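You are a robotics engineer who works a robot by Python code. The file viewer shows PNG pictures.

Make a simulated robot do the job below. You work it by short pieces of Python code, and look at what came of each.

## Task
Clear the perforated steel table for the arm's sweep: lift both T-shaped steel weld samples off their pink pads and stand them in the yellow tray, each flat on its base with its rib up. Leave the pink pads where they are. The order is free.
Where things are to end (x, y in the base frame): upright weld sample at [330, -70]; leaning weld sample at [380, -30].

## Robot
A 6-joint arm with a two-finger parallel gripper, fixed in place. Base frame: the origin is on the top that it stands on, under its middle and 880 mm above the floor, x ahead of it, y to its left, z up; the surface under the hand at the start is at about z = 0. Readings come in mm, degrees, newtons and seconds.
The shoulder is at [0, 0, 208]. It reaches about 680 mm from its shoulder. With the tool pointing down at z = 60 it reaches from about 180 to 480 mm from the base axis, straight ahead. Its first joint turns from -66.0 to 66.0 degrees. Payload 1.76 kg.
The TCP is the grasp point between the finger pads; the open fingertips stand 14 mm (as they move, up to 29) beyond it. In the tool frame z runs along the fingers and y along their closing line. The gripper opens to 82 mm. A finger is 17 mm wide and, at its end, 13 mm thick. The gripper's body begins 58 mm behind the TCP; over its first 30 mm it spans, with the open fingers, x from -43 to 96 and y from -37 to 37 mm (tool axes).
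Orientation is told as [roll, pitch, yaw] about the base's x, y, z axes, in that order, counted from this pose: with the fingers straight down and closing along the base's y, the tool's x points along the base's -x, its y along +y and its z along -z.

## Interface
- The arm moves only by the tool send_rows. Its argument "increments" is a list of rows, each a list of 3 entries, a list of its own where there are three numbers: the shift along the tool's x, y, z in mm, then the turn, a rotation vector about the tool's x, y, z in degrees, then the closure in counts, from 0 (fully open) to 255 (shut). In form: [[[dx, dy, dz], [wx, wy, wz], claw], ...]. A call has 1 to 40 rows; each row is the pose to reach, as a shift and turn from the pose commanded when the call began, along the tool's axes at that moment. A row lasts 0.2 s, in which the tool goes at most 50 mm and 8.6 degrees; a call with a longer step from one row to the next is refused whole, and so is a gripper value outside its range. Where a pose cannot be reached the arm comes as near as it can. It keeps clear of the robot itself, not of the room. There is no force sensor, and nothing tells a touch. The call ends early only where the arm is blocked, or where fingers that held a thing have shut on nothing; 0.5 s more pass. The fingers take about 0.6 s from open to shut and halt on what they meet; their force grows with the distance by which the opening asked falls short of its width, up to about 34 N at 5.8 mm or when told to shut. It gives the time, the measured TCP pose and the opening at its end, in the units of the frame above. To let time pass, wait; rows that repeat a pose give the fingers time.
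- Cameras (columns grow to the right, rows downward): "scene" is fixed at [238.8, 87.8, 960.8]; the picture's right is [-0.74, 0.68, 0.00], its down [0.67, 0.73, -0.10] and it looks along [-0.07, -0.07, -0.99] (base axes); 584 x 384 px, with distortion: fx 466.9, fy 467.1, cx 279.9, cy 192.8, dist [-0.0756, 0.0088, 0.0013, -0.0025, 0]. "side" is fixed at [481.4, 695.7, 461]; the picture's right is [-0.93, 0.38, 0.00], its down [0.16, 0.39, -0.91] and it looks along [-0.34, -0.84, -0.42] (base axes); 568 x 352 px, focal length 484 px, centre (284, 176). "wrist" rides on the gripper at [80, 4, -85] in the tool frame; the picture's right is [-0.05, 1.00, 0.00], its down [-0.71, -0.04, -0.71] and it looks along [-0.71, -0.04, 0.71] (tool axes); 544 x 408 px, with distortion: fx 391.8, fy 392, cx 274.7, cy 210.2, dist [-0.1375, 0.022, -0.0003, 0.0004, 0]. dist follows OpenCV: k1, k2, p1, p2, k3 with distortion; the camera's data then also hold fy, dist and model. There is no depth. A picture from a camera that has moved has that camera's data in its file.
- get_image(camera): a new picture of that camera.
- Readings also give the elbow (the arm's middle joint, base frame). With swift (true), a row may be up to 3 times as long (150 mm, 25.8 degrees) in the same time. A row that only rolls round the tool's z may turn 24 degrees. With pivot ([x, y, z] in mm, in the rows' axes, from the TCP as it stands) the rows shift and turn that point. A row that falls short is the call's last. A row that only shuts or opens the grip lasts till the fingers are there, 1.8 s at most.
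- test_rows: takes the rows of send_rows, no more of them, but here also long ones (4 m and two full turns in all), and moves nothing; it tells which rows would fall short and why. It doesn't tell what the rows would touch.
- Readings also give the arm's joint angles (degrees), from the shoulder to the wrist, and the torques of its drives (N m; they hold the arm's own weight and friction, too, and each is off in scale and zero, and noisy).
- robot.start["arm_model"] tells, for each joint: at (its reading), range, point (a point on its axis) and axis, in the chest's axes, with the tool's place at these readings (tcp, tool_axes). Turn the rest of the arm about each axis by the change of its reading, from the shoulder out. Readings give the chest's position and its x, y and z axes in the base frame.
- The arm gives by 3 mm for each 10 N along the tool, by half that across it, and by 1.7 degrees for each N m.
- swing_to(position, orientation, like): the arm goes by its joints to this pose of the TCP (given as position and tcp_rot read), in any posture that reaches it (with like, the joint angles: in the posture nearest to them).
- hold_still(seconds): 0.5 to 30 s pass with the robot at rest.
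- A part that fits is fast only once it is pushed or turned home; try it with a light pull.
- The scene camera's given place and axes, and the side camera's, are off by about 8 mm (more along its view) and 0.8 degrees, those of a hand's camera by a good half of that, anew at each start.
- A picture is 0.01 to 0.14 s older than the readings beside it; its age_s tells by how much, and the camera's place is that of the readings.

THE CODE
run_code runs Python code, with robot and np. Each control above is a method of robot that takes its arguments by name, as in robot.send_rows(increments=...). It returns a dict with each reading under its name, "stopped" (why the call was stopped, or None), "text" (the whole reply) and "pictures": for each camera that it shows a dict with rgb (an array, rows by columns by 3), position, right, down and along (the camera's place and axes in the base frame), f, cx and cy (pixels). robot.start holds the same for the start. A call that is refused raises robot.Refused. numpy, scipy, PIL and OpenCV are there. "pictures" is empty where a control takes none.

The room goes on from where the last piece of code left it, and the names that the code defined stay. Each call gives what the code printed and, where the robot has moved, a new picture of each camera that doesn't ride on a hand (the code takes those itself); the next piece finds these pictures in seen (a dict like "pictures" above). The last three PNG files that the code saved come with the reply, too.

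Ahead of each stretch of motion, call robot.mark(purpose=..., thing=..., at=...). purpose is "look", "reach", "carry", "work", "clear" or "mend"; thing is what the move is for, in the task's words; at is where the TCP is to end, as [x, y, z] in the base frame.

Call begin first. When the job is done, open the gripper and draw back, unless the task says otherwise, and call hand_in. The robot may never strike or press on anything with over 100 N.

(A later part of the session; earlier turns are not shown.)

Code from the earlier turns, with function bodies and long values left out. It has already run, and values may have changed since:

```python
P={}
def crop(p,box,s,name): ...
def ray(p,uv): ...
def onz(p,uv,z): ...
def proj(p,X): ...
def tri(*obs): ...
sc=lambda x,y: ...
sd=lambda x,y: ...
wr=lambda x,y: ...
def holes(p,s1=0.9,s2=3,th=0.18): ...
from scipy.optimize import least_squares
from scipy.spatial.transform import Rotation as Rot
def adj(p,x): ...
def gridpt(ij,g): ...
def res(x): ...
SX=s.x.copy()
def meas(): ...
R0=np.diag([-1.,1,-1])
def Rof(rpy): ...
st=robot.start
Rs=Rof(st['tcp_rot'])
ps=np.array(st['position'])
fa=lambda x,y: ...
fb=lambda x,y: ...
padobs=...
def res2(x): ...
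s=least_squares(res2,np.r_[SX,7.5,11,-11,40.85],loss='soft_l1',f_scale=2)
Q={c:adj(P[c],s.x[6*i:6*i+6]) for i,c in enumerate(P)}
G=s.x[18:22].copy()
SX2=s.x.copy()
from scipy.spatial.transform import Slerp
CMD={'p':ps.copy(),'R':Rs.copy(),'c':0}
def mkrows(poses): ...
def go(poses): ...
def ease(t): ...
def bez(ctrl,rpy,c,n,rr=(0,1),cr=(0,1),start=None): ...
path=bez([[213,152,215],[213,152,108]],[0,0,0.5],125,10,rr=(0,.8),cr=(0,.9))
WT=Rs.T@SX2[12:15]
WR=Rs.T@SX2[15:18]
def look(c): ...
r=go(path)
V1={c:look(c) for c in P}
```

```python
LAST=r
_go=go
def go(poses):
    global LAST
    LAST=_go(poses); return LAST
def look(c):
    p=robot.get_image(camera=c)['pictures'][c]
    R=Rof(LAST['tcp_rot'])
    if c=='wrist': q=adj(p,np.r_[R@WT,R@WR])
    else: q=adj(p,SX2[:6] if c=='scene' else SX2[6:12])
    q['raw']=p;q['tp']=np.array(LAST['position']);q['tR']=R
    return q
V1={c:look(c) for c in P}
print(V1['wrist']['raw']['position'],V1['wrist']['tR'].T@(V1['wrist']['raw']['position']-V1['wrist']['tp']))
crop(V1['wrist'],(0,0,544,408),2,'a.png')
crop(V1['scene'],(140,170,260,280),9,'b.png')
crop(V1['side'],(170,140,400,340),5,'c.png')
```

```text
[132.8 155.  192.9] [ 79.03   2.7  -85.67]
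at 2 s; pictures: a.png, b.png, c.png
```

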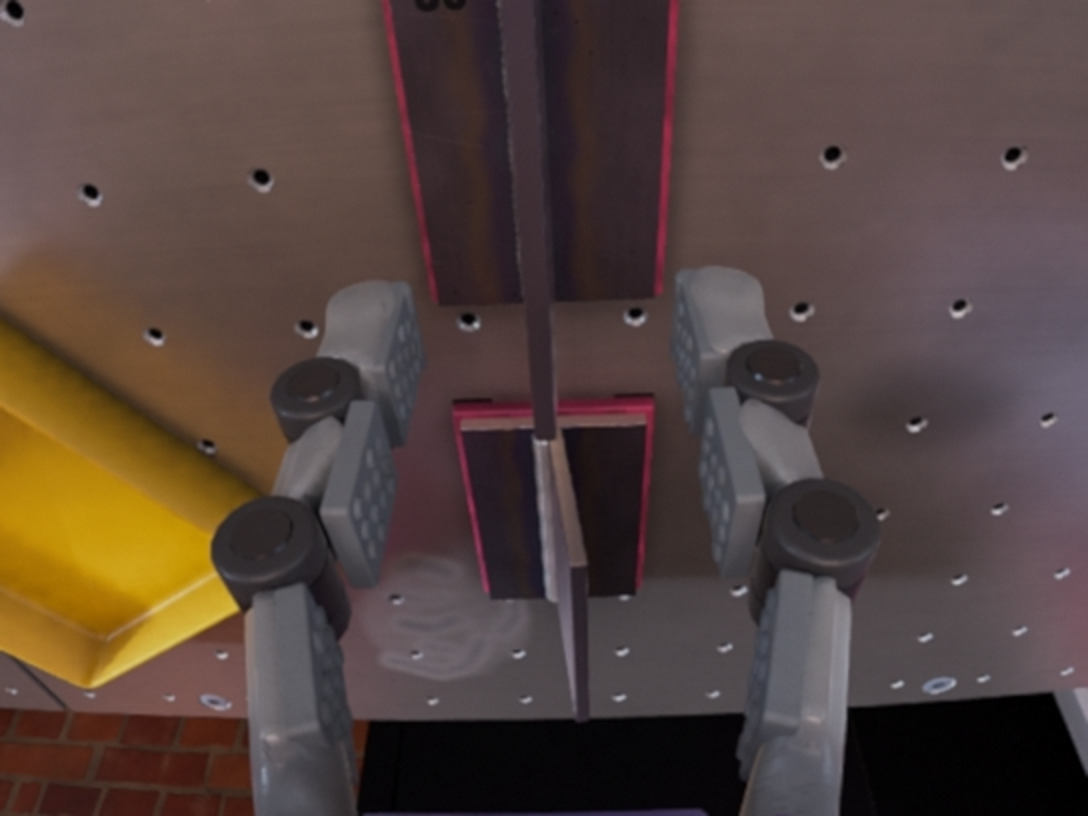

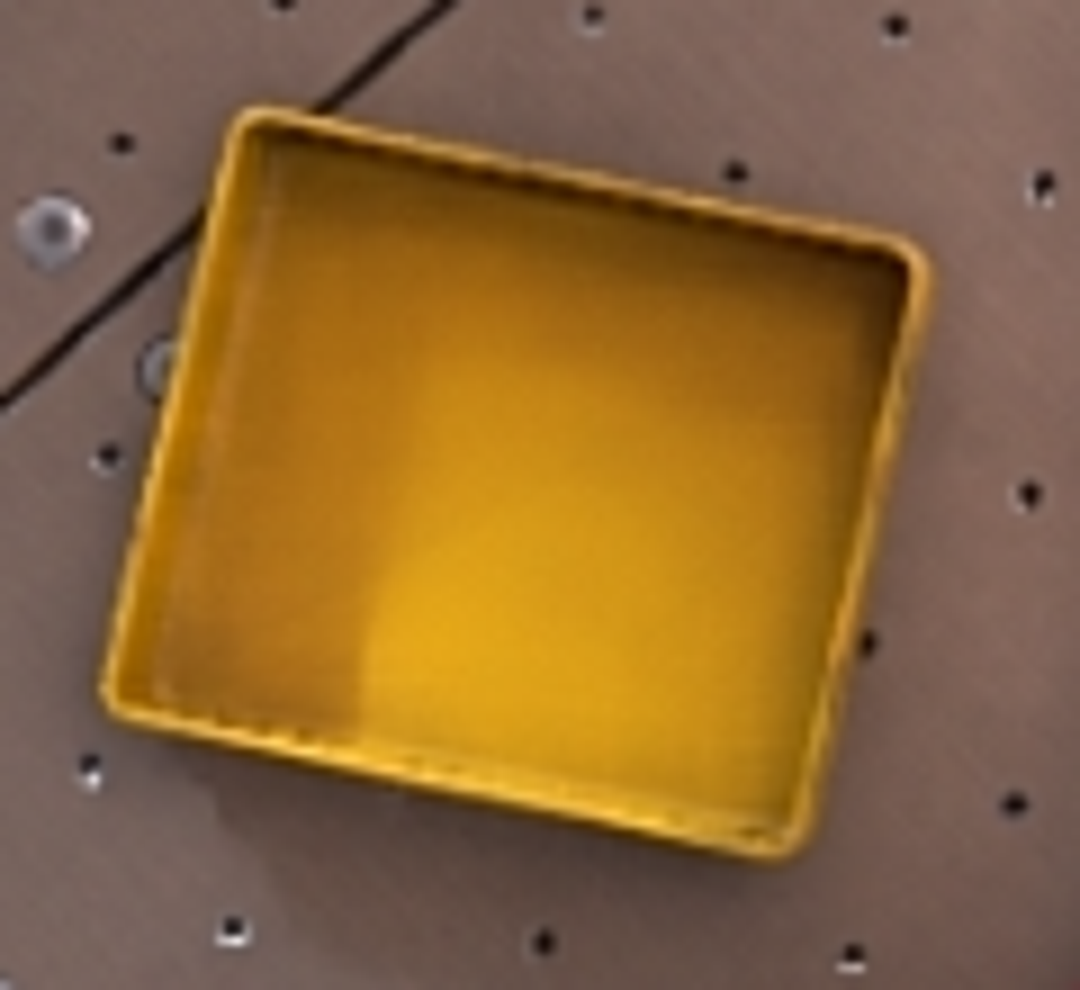

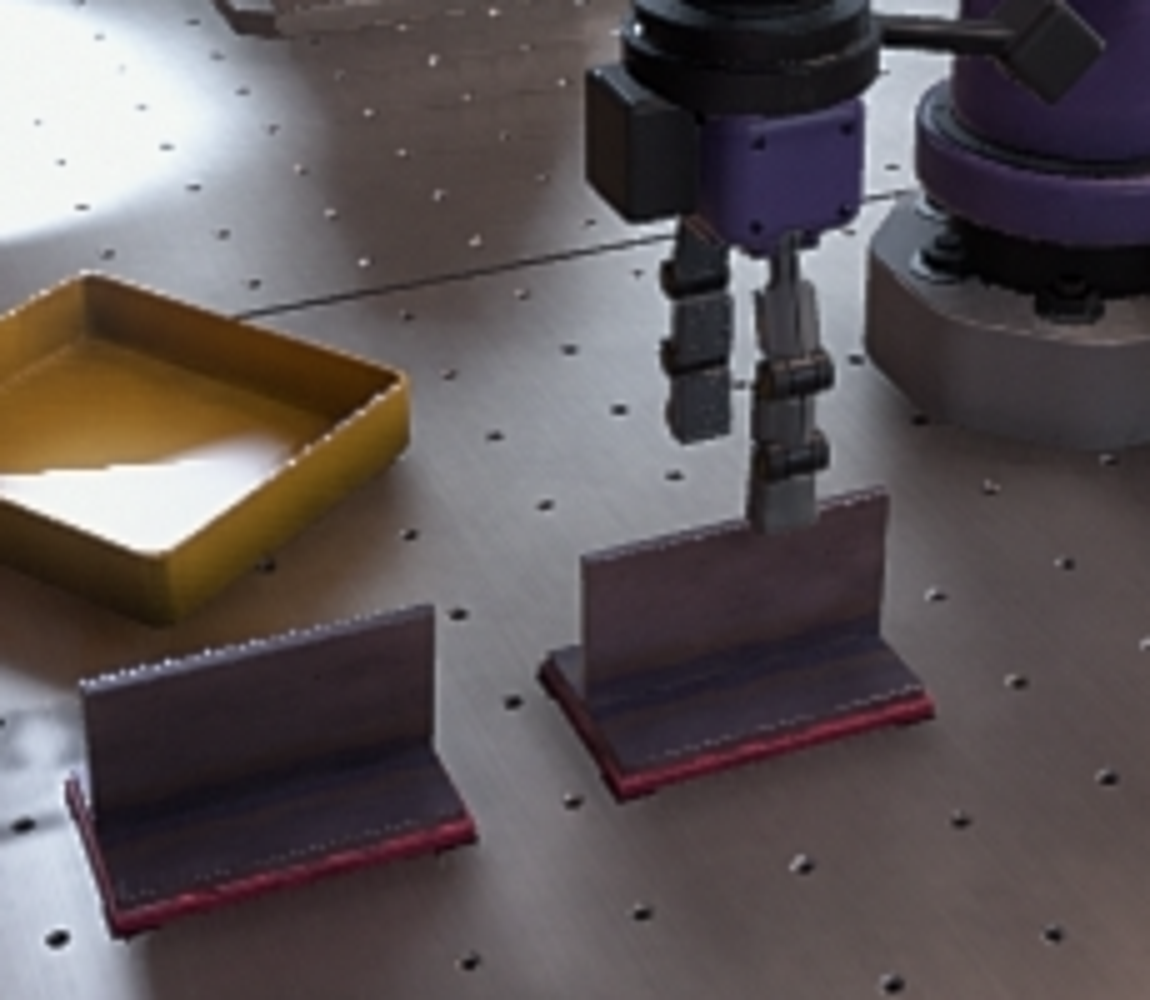

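```python
def pnp(q,pts,show=True):
    pts=np.array(pts,float)
    X=np.array([onz(q,h,G[2])[:2] for h in pts]);ij=np.round((X-G[:2])/50)
    W=gridpt(ij,G)
    f=lambda d:np.r_[((proj(adj(q,d),W)-pts)/0.5).ravel(),d[:3]/3,d[3:]/0.5]
    s=least_squares(f,np.zeros(6),loss='soft_l1')
    if show: print('pnp',s.x,'rms px',np.std(s.fun[:-6])*.5,'mean off',(X-W[:,:2]).mean(0))
    return adj(q,s.x)
h1=[(13,11),(91,195),(261,180),(833,157),(1014,157),(154,336),(307,328),(469,321),(636,316),(801,311),(960,308),(206,446),(916,424),(1048,419),(998,509),(396,599),(739,590),(959,580),(1062,574),(416,655),(518,653),(622,651),(925,637),(1019,631),(432,700),(526,699),(619,697),(712,693),(222,655)]
W1=pnp(V1['wrist'],[wr(*h) for h in h1])
print(W1['position'],CMD['R'].T@(W1['position']-CMD['p']),Rs.T@(Q['wrist']['position']-ps))
crop(W1,(215,185,335,305),9,'a.png')
crop(W1,(180,0,350,170),6,'b.png')
s3=lambda x,y:(140+x/9-.5,170+y/9-.5)
# tray rim centre lines
for n,a,b in [('-u',(330,124),(860,234)),('+v',(918,300),(812,790)),('+u',(740,848),(160,722)),('-v',(113,660),(228,160))]:
    A=onz(V1['scene'],s3(*a),28.5);B=onz(V1['scene'],s3(*b),28.5)
    u=np.array([np.cos(np.radians(35.5)),np.sin(np.radians(35.5))]);v=np.array([-u[1],u[0]])
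    print(n,A,B,np.degrees(np.arctan2(*(B-A)[[1,0]])).round(1),[((X[:2]-[355,-50])@np.c_[u,v]).round(1) for X in(A,B)])
```

```text
pnp [ 0.87  3.23  0.42 -0.18  0.2  -0.1 ] rms px 0.30956579653746874 mean off [ 0.64 -1.87]
[133.11 157.35 186.82] [ 79.84   6.05 -78.82] [ 80.     3.94 -77.26]
-u [ 334.44 -137.64   28.5 ] [263.6  -38.55  28.5 ] 125.6 [array([-67.6, -59.4]), array([-67.8,  62.4])]
+v [263.99 -18.86  28.5 ] [353.84  45.38  28.5 ] 35.6 [array([-56. ,  78.2]), array([54.4, 78.3])]
+u [374.03  44.04  28.5 ] [450.59 -63.51  28.5 ] -54.6 [array([70.1, 65.5]), array([ 70. , -66.5])]
-v [449.32 -80.89  28.5 ] [ 356.72 -147.18   28.5 ] -144.4 [array([ 58.8, -79.9]), array([-55. , -80.1])]
at 2 s; pictures: a.png, b.png
```

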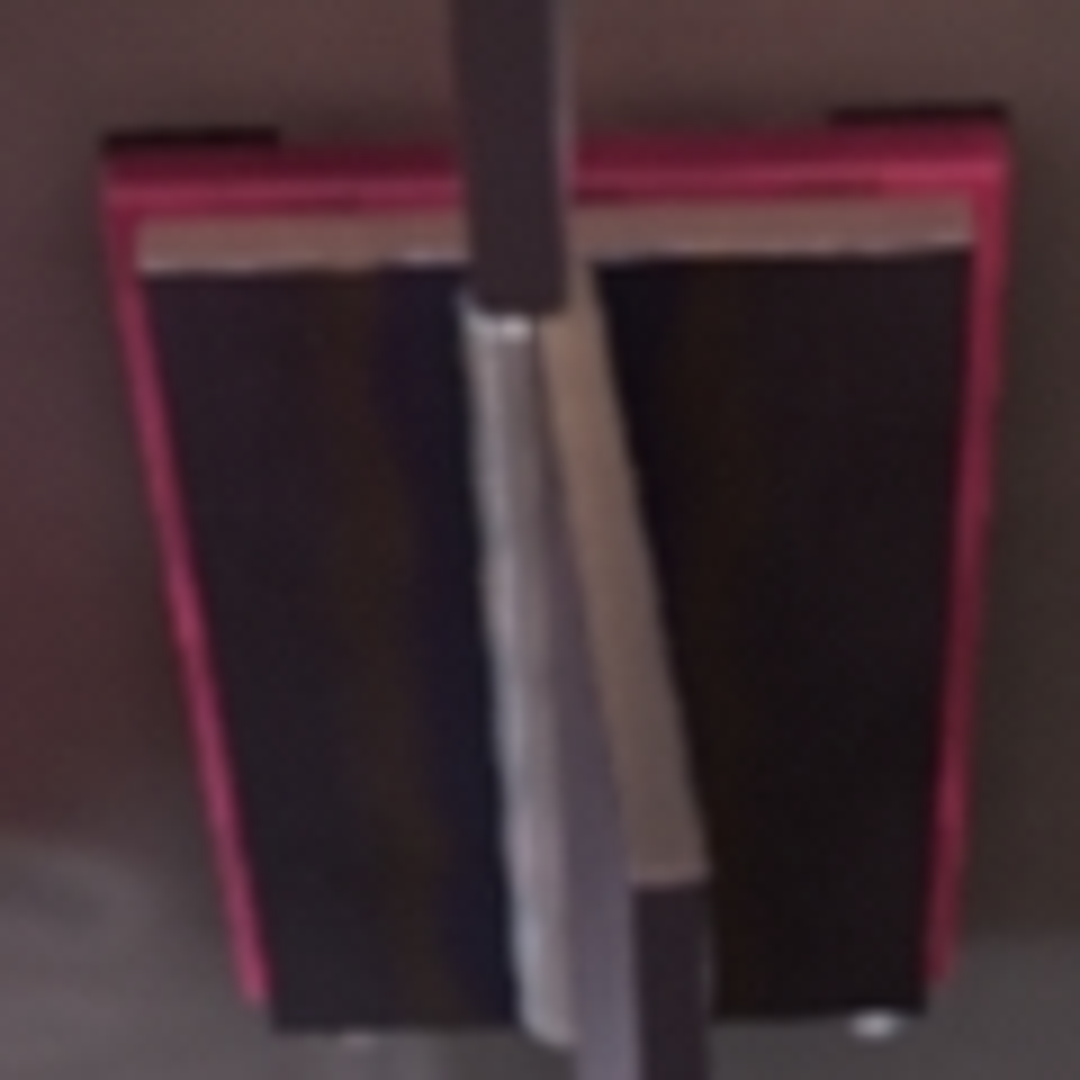

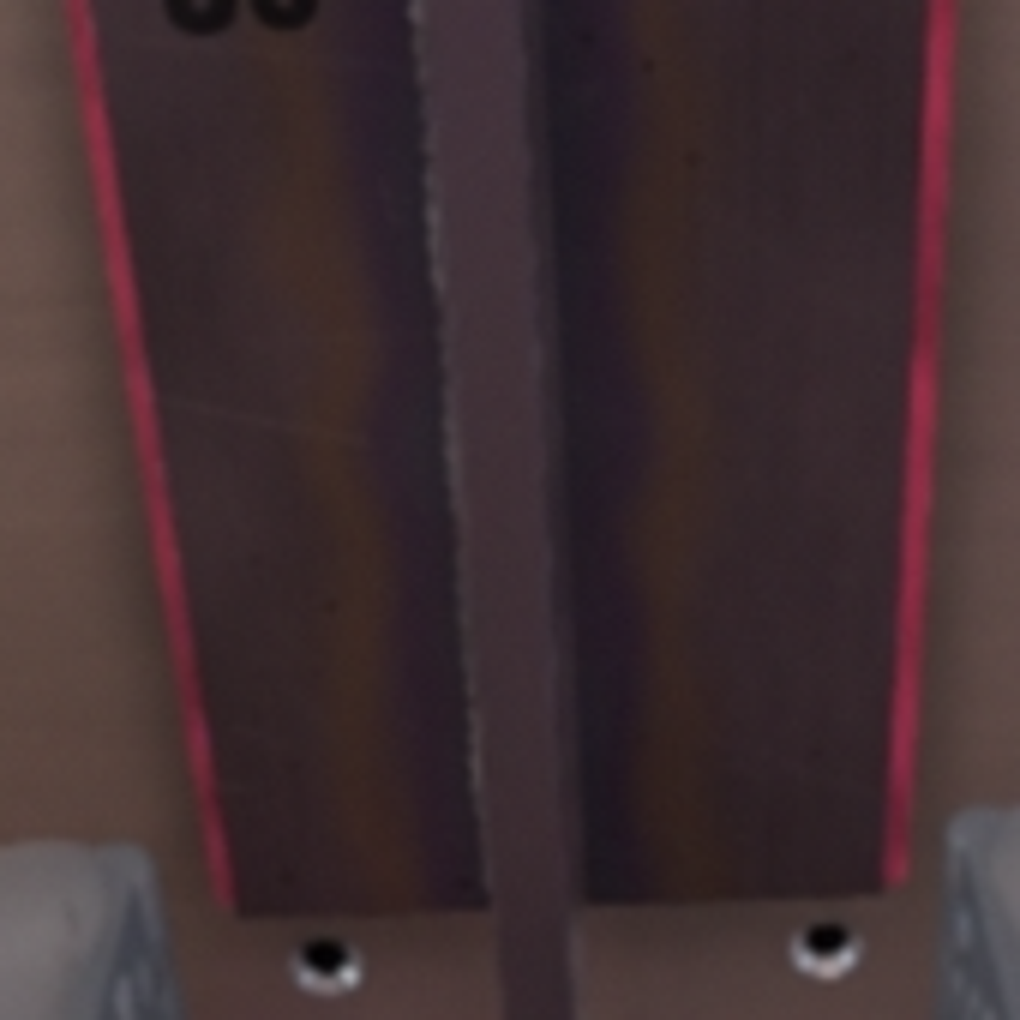

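```python
wa=lambda x,y:(215+x/9-.5,185+y/9-.5); wb=lambda x,y:(180+x/6-.5,y/6-.5); w2=lambda x,y:(330+x/7-.5,y/7-.5)
def onx(p,uv,x):
    o,v=ray(p,uv); return o+v*(x-o[0])/v[0]
print('B top -x',tri((W1,wa(672,882)),(Q['wrist'],w2(697,107)),(Q['side'],sd(520,248))))
print('B top +x',tri((W1,wr(582,720)),(Q['wrist'],w2(547,900)),(Q['side'],sd(100,346))))
print('B base +x-y',tri((W1,wa(272,1030)),(Q['wrist'],w2(198,700))))
print('A top +x',tri((W1,wa(520,313)),(Q['side'],sd(702,190)),(Q['scene'],sc(580,470))))
for n,u in [('base top L',(140,275)),('base top R',(972,245)),('base bot L',(138,222)),('base bot R',(972,196)),('rib foot R',(597,262)),('rib mid L',(538,335)),('rib mid R',(611,333)),('rib top L',(633,884)),('rib top R',(711,880)),('foot',(105,135))]:
    print(n,onx(W1,wa(*u),308.8))
for u in[(140,275),(972,245),(272,1030),(925,1010)]: print('B',onz(W1,wa(*u),13.7))
for u in[(95,5),(236,916),(886,890),(928,5)]: print('A base',onz(W1,wb(*u),13.7))
for u in[(422,5),(527,5),(503,1000),(570,1000)]: print('A rib',onz(W1,wb(*u),63.7))
print(onz(W1,wa(520,313),63.7))
# finger midline
for y,u in((-21,(408,290)),(21,(678,277)),(-21,(402,443)),(21,(694,433))):
    o,v=ray(W1,wr(*u)); print(o+v*(152.9+y-o[1])/v[1])
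```

```text
B top -x (array([309.5, 157.1,  63.8]), [0.7, 0.7, 0.4])
B top +x (array([408.7, 157. ,  63.7]), [0.3, 0.2, 0.4])
B base +x-y (array([408.8, 121. ,  10.2]), [0.0, 0.0])
A top +x (array([260.5, 152.1,  64.2]), [1.3, 1.1, 1.8])
base top L [308.8  121.52  11.78]
base top R [308.8  180.25  11.33]
base bot L [308.8  120.94   6.41]
base bot R [308.8  180.69   6.4 ]
rib foot R [308.8  153.85  11.87]
rib mid L [308.8  149.7   18.79]
rib mid R [308.8  154.74  18.81]
rib top L [308.8  155.4   64.56]
rib top R [308.8  160.08  64.42]
foot [308.8  117.73  -2.89]
B [306.87 121.91  13.7 ]
B [306.43 179.95  13.7 ]
B [403.32 121.68  13.7 ]
B [402.69 180.15  13.7 ]
A base [179.05 122.21  13.7 ]
A base [258.17 121.69  13.7 ]
A base [257.85 180.46  13.7 ]
A base [181.78 180.26  13.7 ]
A rib [166.8 148.6  63.7]
A rib [167.06 153.79  63.7 ]
A rib [229.72 148.78  63.7 ]
A rib [229.91 153.22  63.7 ]
[260.21 150.91  63.7 ]
[203.52 131.9   84.89]
[201.16 173.9   87.47]
[215.43 131.9  106.91]
[210.51 173.9  111.47]
at 2 s; pictures: none, as the robot has not moved
```

```python
def camM(q): return np.c_[q['right'],q['down'],q['along']]
CT_R=Rs.T@camM(Q['wrist']); CT_p=Rs.T@(Q['wrist']['position']-ps)
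def toolpose(q):
    R=camM(q)@np.linalg.inv(CT_R); p=q['position']-R@CT_p
    return p,Rot.from_matrix(R@R0.T).as_euler('xyz',degrees=True)
print(toolpose(W1))
robot.mark(purpose='reach',thing='upright weld sample',at=[211.5,150.2,55])
path=bez([[211.5,150.2,85],[211.5,150.2,55]],[0,0,0.1],165,5,cr=(0.1,1))
go(path)
V2={c:look(c) for c in P}
crop(V2['wrist'],(0,0,544,408),2,'a.png')
crop(V2['side'],(250,180,390,310),7,'c.png')
```

```text
(array([212.66, 153.3 , 109.09]), array([-0.27,  0.35,  0.19]))
time: 4.2
position: [211.4, 150.3, 54.1]
tcp_rot: [0.3, -0.2, 0.2]
width: 27.9
joint angles: [-35.2, 14.1, 0.0, 126.2, -0.2, 39.4, 35.0]
joint torques: [0.02, -6.48, -0.28, -3.05, 0.03, 0.0, 0.0]
elbow: [66.0, 49.8, 424.2]
joints allow a turn about the tool's z of: [130.0, -200.0]
chest position: [-0.8, -0.8, 206.9]
chest axes: [[1.0, 0.0, 0.0], [0.0, 1.0, 0.0], [0.0, 0.0, 1.0]]
at 4 s; pictures: scene, side, a.png, c.png
```

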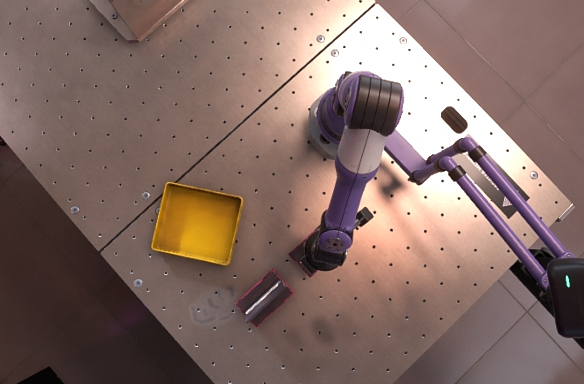

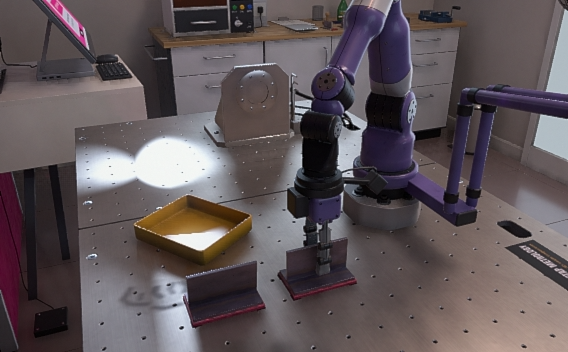

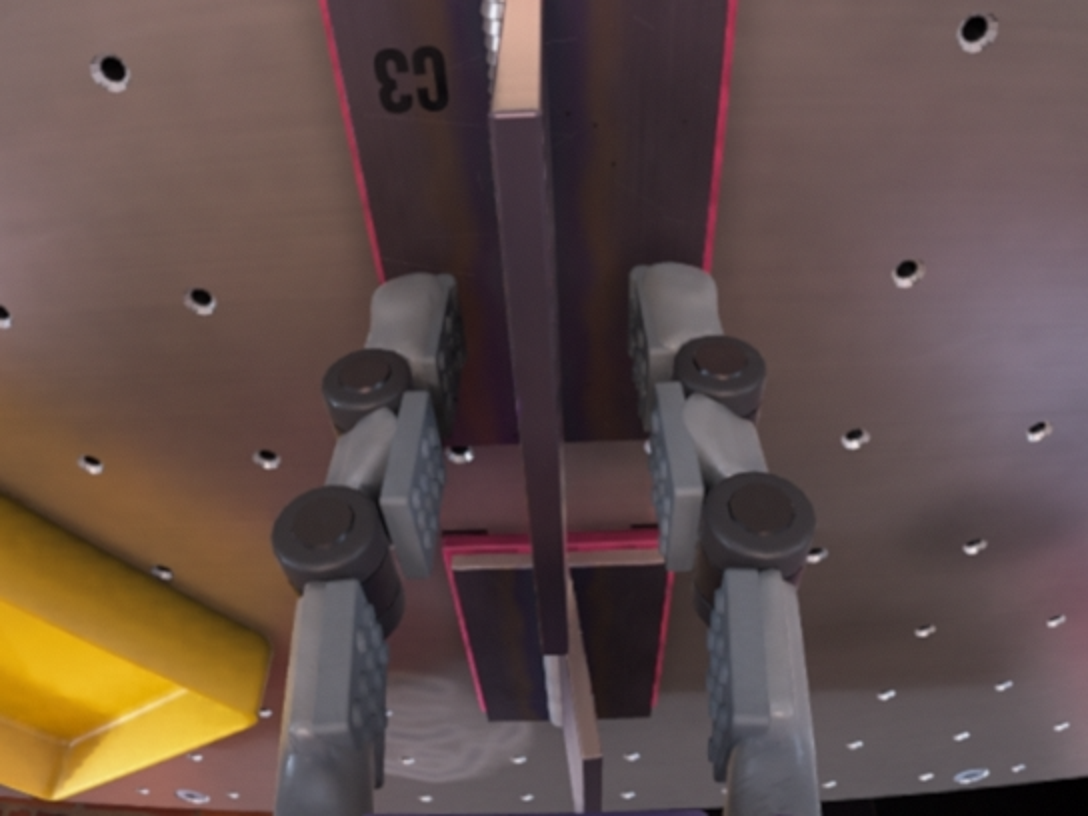

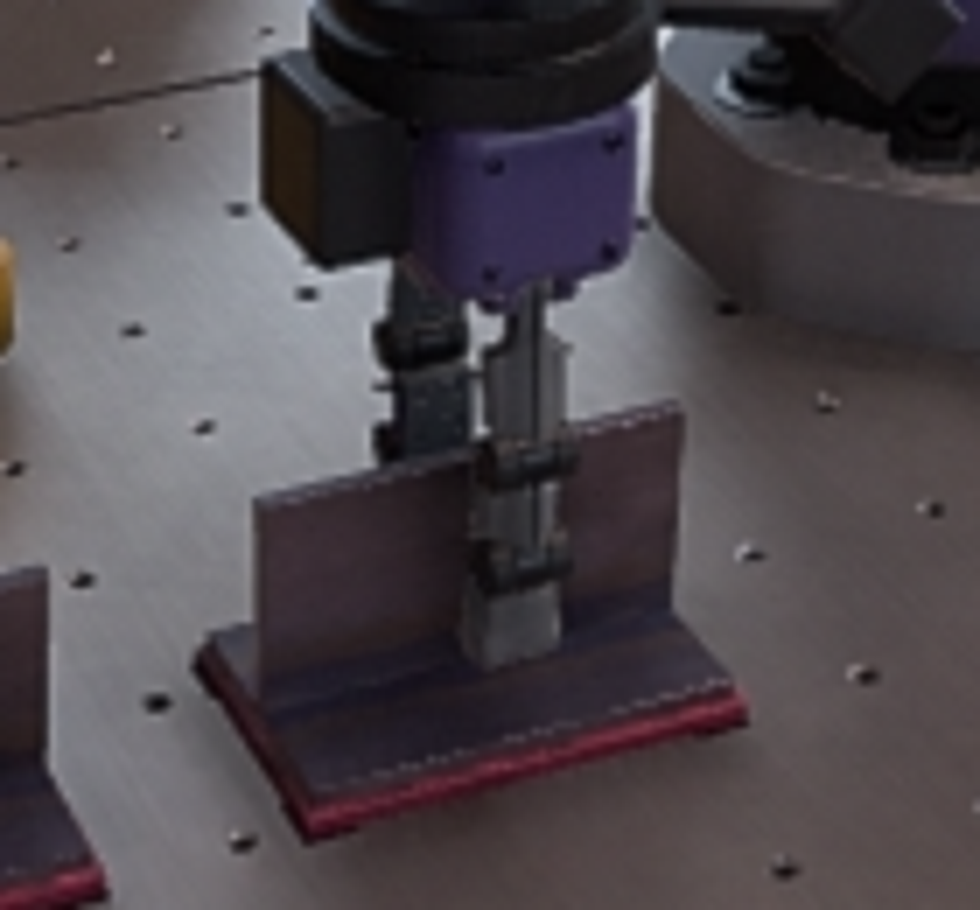

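```python
h2=[(110,72),(977,32),(201,301),(908,273),(91,464),(267,459),(460,454),(855,438),(1039,431),(162,573),(974,547),(925,631),(1056,621),(886,695),(1004,686),(408,761),(519,760),(632,757),(855,745),(962,736)]
W2=pnp(V2['wrist'],[wr(*h) for h in h2]);print(toolpose(W2))
print(onz(W2,wr(517,115),63.5),onz(W2,wr(555,655),63.5))
print('A top +x',tri((W1,wa(520,313)),(W2,wr(555,655))),'B top -x',tri((W1,wa(672,882)),(W2,wr(592,757)),(Q['wrist'],w2(697,107))))
print('B base',tri((W1,wa(140,275)),(W2,wr(453,570))),tri((W1,wa(272,1030)),(W2,wr(487,720))))
robot.mark(purpose='reach',thing='upright weld sample',at=[211.5,150.2,55])
go([(CMD['p'],CMD['R'],255)])
V3={c:look(c) for c in P}
crop(V3['wrist'],(0,0,544,408),2,'a.png')
```

```text
pnp [ 0.57  1.67  0.92 -0.12  0.14 -0.15] rms px 0.2651340225907896 mean off [-0.68 -0.67]
(array([212.09, 151.31,  55.36]), array([0.1 , 0.13, 0.19]))
[161.6  151.06  63.5 ] [260.44 150.73  63.5 ]
A top +x (array([260.4, 150.8,  63.5]), [0.1, 0.1]) B top -x (array([309.5, 157.3,  63.5]), [0.7, 0.1, 0.6])
B base (array([311.4, 121.1,   9.2]), [0.1, 0.1]) (array([412.4, 120.3,   7.9]), [0.2, 0.2])
time: 4.8
position: [211.3, 150.2, 54.2]
tcp_rot: [0.3, -0.2, 0.2]
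width: 5.1
joint angles: [-35.2, 14.1, 0.0, 126.2, -0.2, 39.5, 35.0]
joint torques: [0.04, -6.48, -0.28, -3.13, -0.02, 0.03, -0.01]
elbow: [66.0, 49.8, 424.2]
joints allow a turn about the tool's z of: [130.0, -200.0]
chest position: [-0.8, -0.8, 206.9]
chest axes: [[1.0, 0.0, 0.0], [0.0, 1.0, 0.0], [0.0, 0.0, 1.0]]
at 5 s; pictures: scene, side, a.png
```

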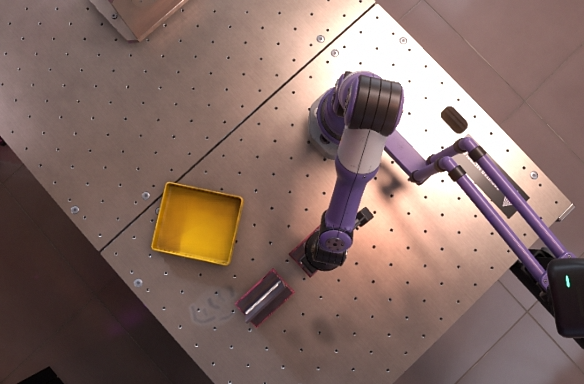

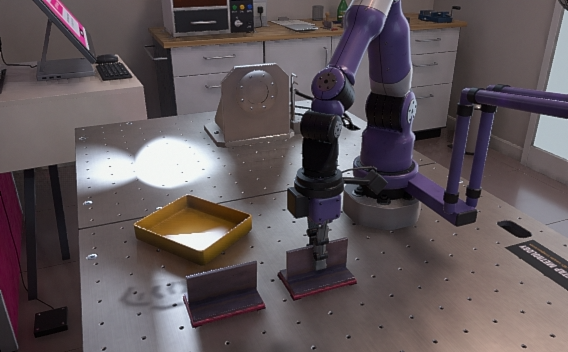

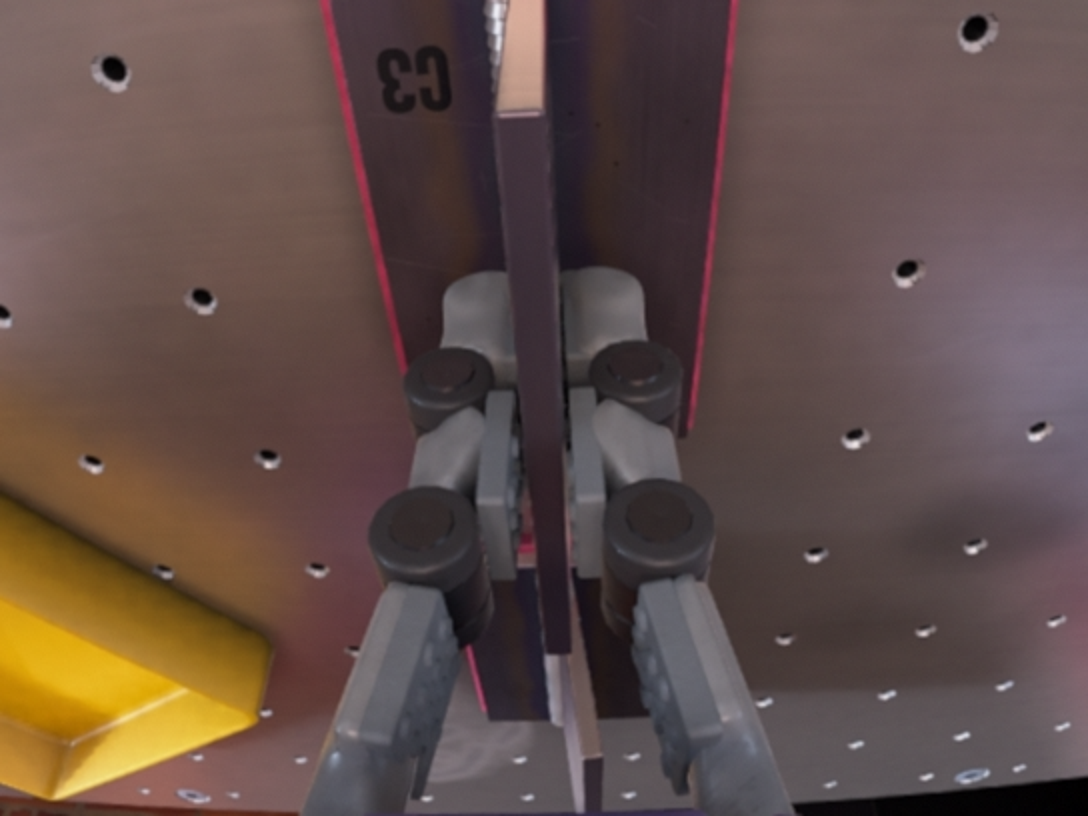

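```python
robot.mark(purpose='carry',thing='upright weld sample',at=[330,-69.5,51])
go(bez([[211.5,150.2,100]],[0,0,0.1],255,5))
V4={c:look(c) for c in P}
crop(V4['wrist'],(0,0,544,408),2,'a.png')
crop(V4['side'],(250,170,390,310),7,'c.png')
```

```text
time: 6.2
position: [211.1, 150.1, 101.2]
tcp_rot: [0.3, -0.3, 0.2]
width: 5.1
joint angles: [-35.2, 6.2, 0.0, 123.2, -0.3, 50.2, 35.1]
joint torques: [0.05, -7.57, -0.25, -4.25, 0.02, 0.0, -0.01]
elbow: [41.2, 27.8, 433.5]
joints allow a turn about the tool's z of: [130.0, -200.0]
chest position: [-0.8, -0.8, 206.9]
chest axes: [[1.0, 0.0, 0.0], [0.0, 1.0, 0.0], [0.0, 0.0, 1.0]]
at 6 s; pictures: scene, side, a.png, c.png
```

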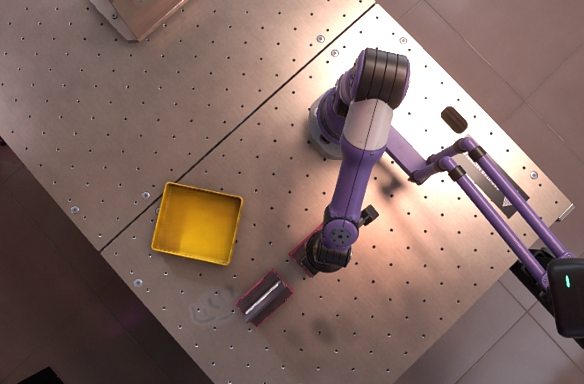

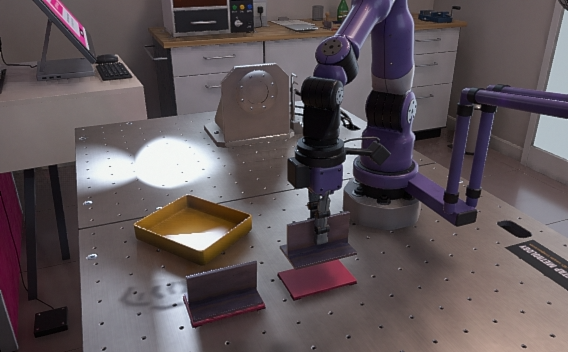

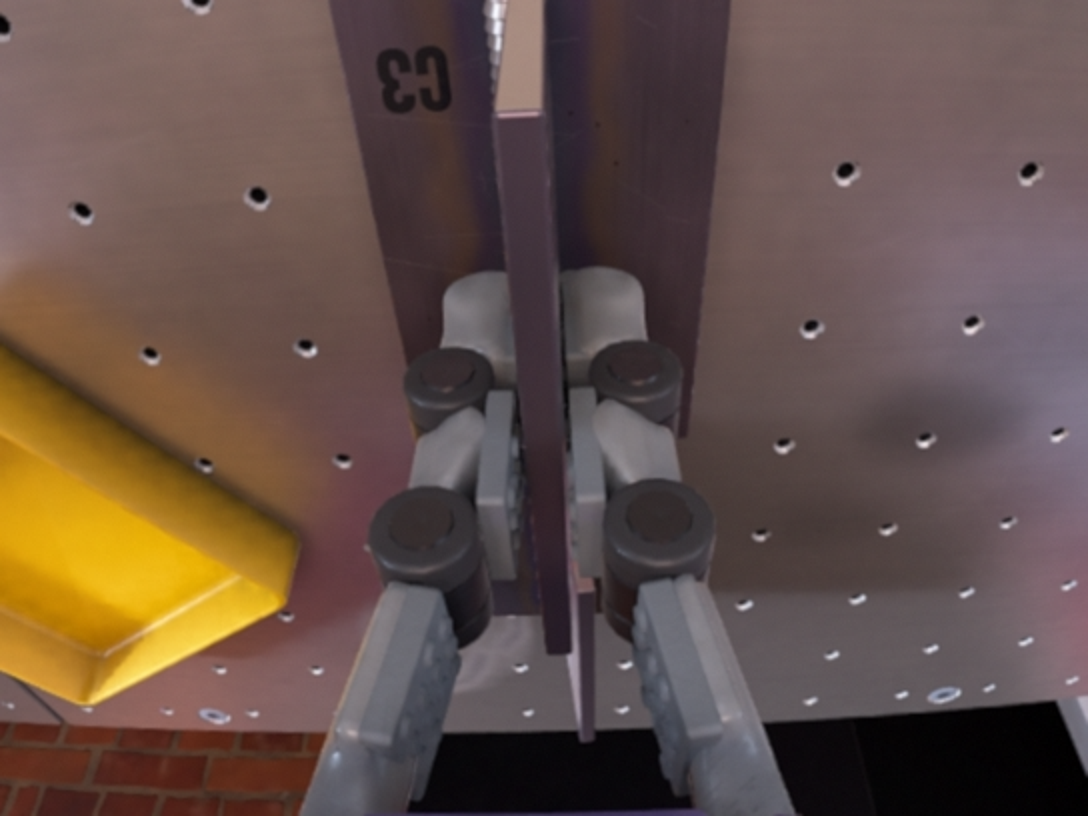

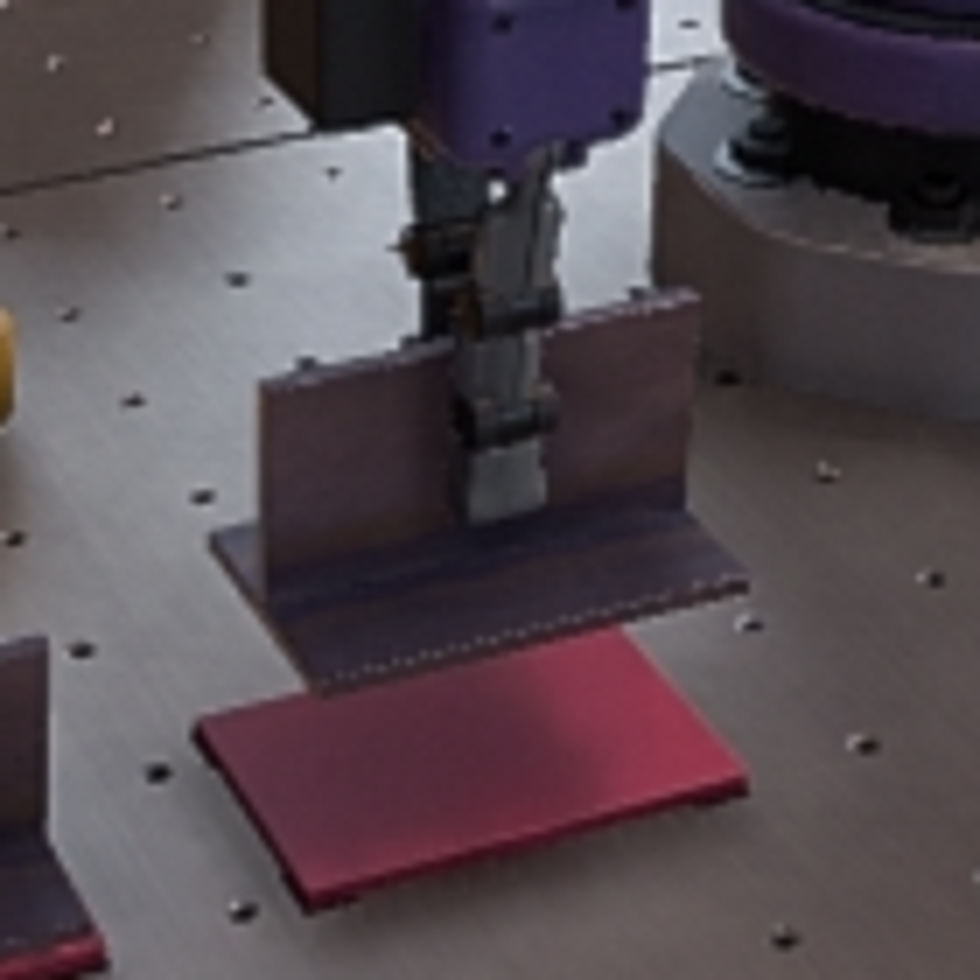

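```python
robot.mark(purpose='carry',thing='upright weld sample',at=[330.3,-70,50])
path=bez([[225,110,135],[330.3,-70,145],[330.3,-70,95]],[0,0,-54.4],255,14,rr=(0.03,0.9))
print(robot.test_rows(increments=mkrows(path))['text'])
go(path)
V5={c:look(c) for c in P}
crop(V5['wrist'],(0,0,544,408),2,'a.png')
crop(V5['side'],(120,140,270,280),7,'c.png')
```

```text
every row is in reach
time: 9.2
position: [329.5, -69.8, 94.8]
tcp_rot: [-0.3, 0.0, -54.1]
width: 5.1
joint angles: [11.9, 24.0, 0.0, 99.9, 0.2, 56.2, 42.0]
joint torques: [-0.07, -11.03, -0.3, -4.41, 0.09, -0.05, -0.02]
elbow: [114.2, -22.9, 408.5]
joints allow a turn about the tool's z of: [130.0, -210.0]
chest position: [-0.8, -0.8, 206.9]
chest axes: [[1.0, 0.0, 0.0], [0.0, 1.0, 0.0], [0.0, 0.0, 1.0]]
at 9 s; pictures: scene, side, a.png, c.png
```

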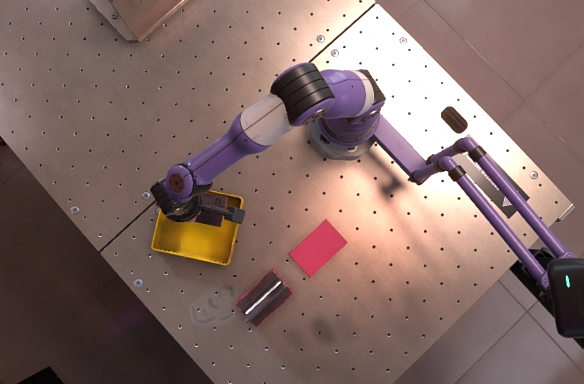

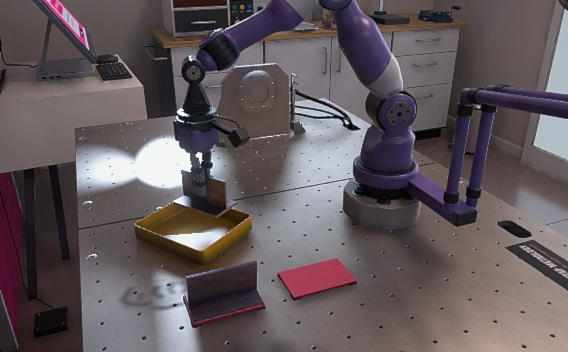

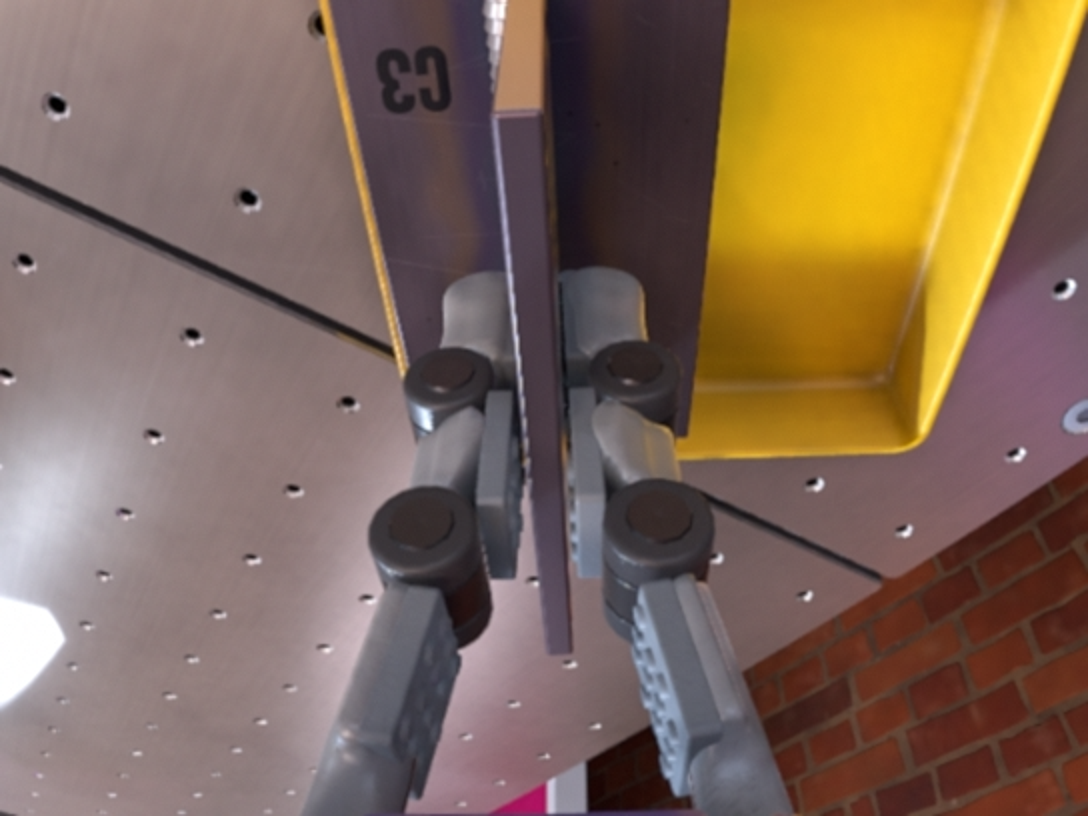

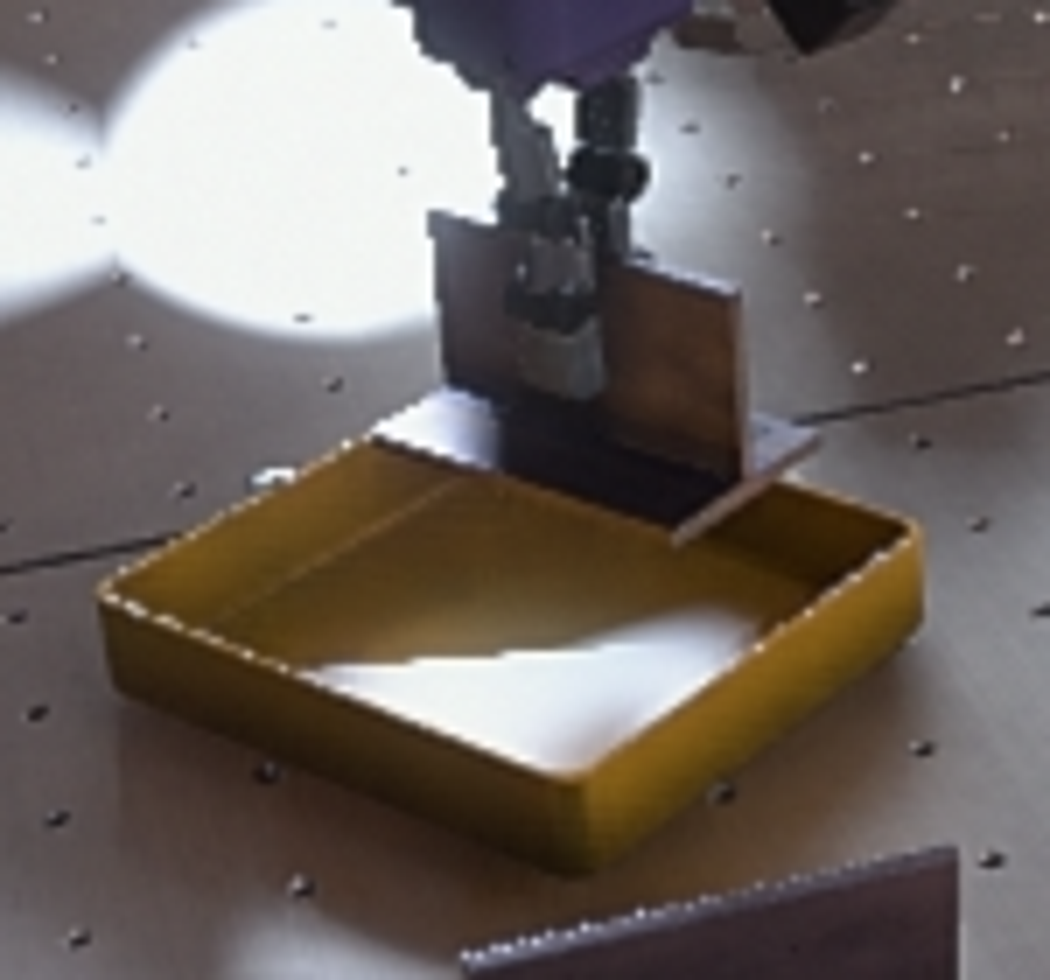

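```python
h5=[(56,105),(248,199),(25,263),(192,336),(348,404),(154,436),(294,490),(125,513),(252,559),(104,576),(218,614),(367,599),(324,648),(815,485),(904,531),(805,596),(1016,454),(1064,289),(570,663),(514,704),(596,726)]
W5=pnp(V5['wrist'],[wr(*h) for h in h5]);tp=toolpose(W5);print(tp)
TC=np.array([356.5,-50.1]);UV=np.c_[[np.cos(np.radians(35.5)),np.sin(np.radians(35.5))],[-np.sin(np.radians(35.5)),np.cos(np.radians(35.5))]]
uvf=lambda X:((np.array(X)[:2]-TC)@UV).round(1)
print('tcp',uvf(tp[0]))
dz=tp[0][2]-55.36
print('rim L outer',[uvf(onz(W5,wr(*u),28.5)) for u in[(317,2),(396,360)]])
print('rim R outer',[uvf(onz(W5,wr(*u),28.5)) for u in[(1080,25),(935,420)]])
print('rim far',[uvf(onz(W5,wr(*u),28.5)) for u in[(700,459),(890,452)]])
for z in(1,3):print('floor R',z,[uvf(onz(W5,wr(*u),z)) for u in[(998,2),(890,378),(710,389)]])
print('base',[uvf(onz(W5,wr(*u),11+dz)) for u in[(330,2),(405,350),(730,2),(688,436)]])
print('rib',[uvf(onz(W5,wr(*u),63.5+dz)) for u in[(519,113),(560,654)]])
print('floor corner',tri((W5,wr(888,381)),(W1,wr(104,639)),(W2,wr(70,742)),(Q['wrist'],wr(347,284))))
print('rim corner',tri((W5,wr(917,446)),(W1,wr(90,686)),(W2,wr(50,799)),(Q['wrist'],wr(339,315))))
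d4=lambda x,y:(250+x/7-.5,170+y/7-.5)
crop(V5['scene'],(280,210,360,290),12,'a.png')
print([onz(V4['side'],d4(*u),7) for u in[(195,722),(308,895),(747,777)]])
d5=lambda x,y:(120+x/7-.5,140+y/7-.5)
# near end face of the held sample, from the side camera
c=onz(W5,wr(519,113),63.5+dz);n=np.r_[UV[:,1],0]
for u in[(733,290),(675,530),(675,546),(820,430),(820,445)]:
    o,v=ray(V5['side'],d5(*u));X=o+v*((c-o)@n)/(v@n);print(uvf(X),X[2].round(1))
```

```text
pnp [ 0.16  0.47  0.83  0.25  0.03 -0.04] rms px 0.7050411166243603 mean off [ 0.13 -1.72]
(array([329.86, -70.02,  95.54]), array([ -0.07,   0.24, -54.11]))
tcp [-33.3  -0.7]
rim L outer [array([-71.7,  41.2]), array([-71.3, -41.6])]
rim R outer [array([68. , 35.4]), array([ 68.7, -68.1])]
rim far [array([  5.7, -80.5]), array([ 59.3, -80.3])]
floor R 1 [array([65.4, 31.2]), array([ 67.3, -77.4]), array([ 12.5, -79.8])]
floor R 3 [array([64.3, 31.7]), array([ 66.1, -75.6]), array([ 12., -78.])]
base [array([-63.2,  47. ]), array([-62.5, -20.2]), array([-4. , 44.3]), array([ -3.3, -47.7])]
rib [array([-33.5,  49.9]), array([-32.7, -48.6])]
floor corner (array([453.8, -74.6,   3.5]), [0.6, 1.0, 0.8, 0.0])
rim corner (array([455.9, -75. ,  28.4]), [0.2, 0.3, 0.5, 0.3])
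[array([264.69, 121.78,   7.  ]), array([264.44, 185.31,   7.  ]), array([161.27, 185.19,   7.  ])]
[-30.7  49.9] 105.4
[-3.7 49.9] 51.6
[-3.2 49.9] 47.3
[-61.4  49.9] 53.0
[-61.1  49.9] 48.8
at 9 s; pictures: a.png
```

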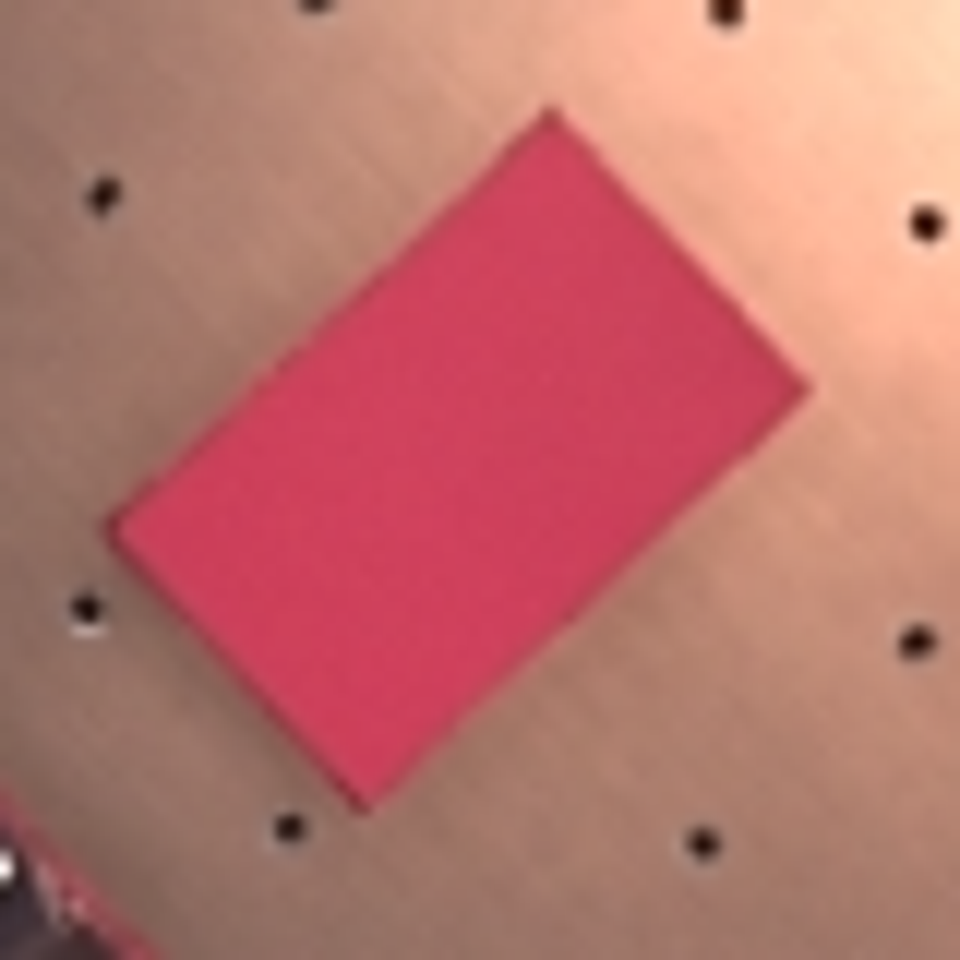

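```python
robot.mark(purpose='carry',thing='upright weld sample',at=[330,-70.2,48.3])
path=bez([[330,-70.2,53]],[0,0,-54.7],255,6)[:-1]+[(np.array([330,-70.2,z]),Rof([0,0,-54.7]),255) for z in(51.5,49.3,48.3)]
go(path)
V6={c:look(c) for c in P}
crop(V6['wrist'],(0,0,544,408),2,'a.png')
crop(V6['side'],(120,140,270,280),7,'c.png')
```

```text
time: 10.9
position: [331.2, -69.1, 52.9]
tcp_rot: [-0.2, 0.0, -54.5]
width: 4.8
joint angles: [11.8, 29.9, 0.0, 102.2, 0.3, 48.0, 42.6]
joint torques: [0.33, -7.03, -0.26, -2.54, -0.02, -0.49, 0.01]
elbow: [132.9, -24.0, 394.8]
joints allow a turn about the tool's z of: [130.0, -210.0]
chest position: [-0.8, -0.8, 206.9]
chest axes: [[1.0, 0.0, 0.0001], [0.0, 1.0, 0.0], [-0.0001, 0.0, 1.0]]
at 11 s; pictures: scene, side, a.png, c.png
```

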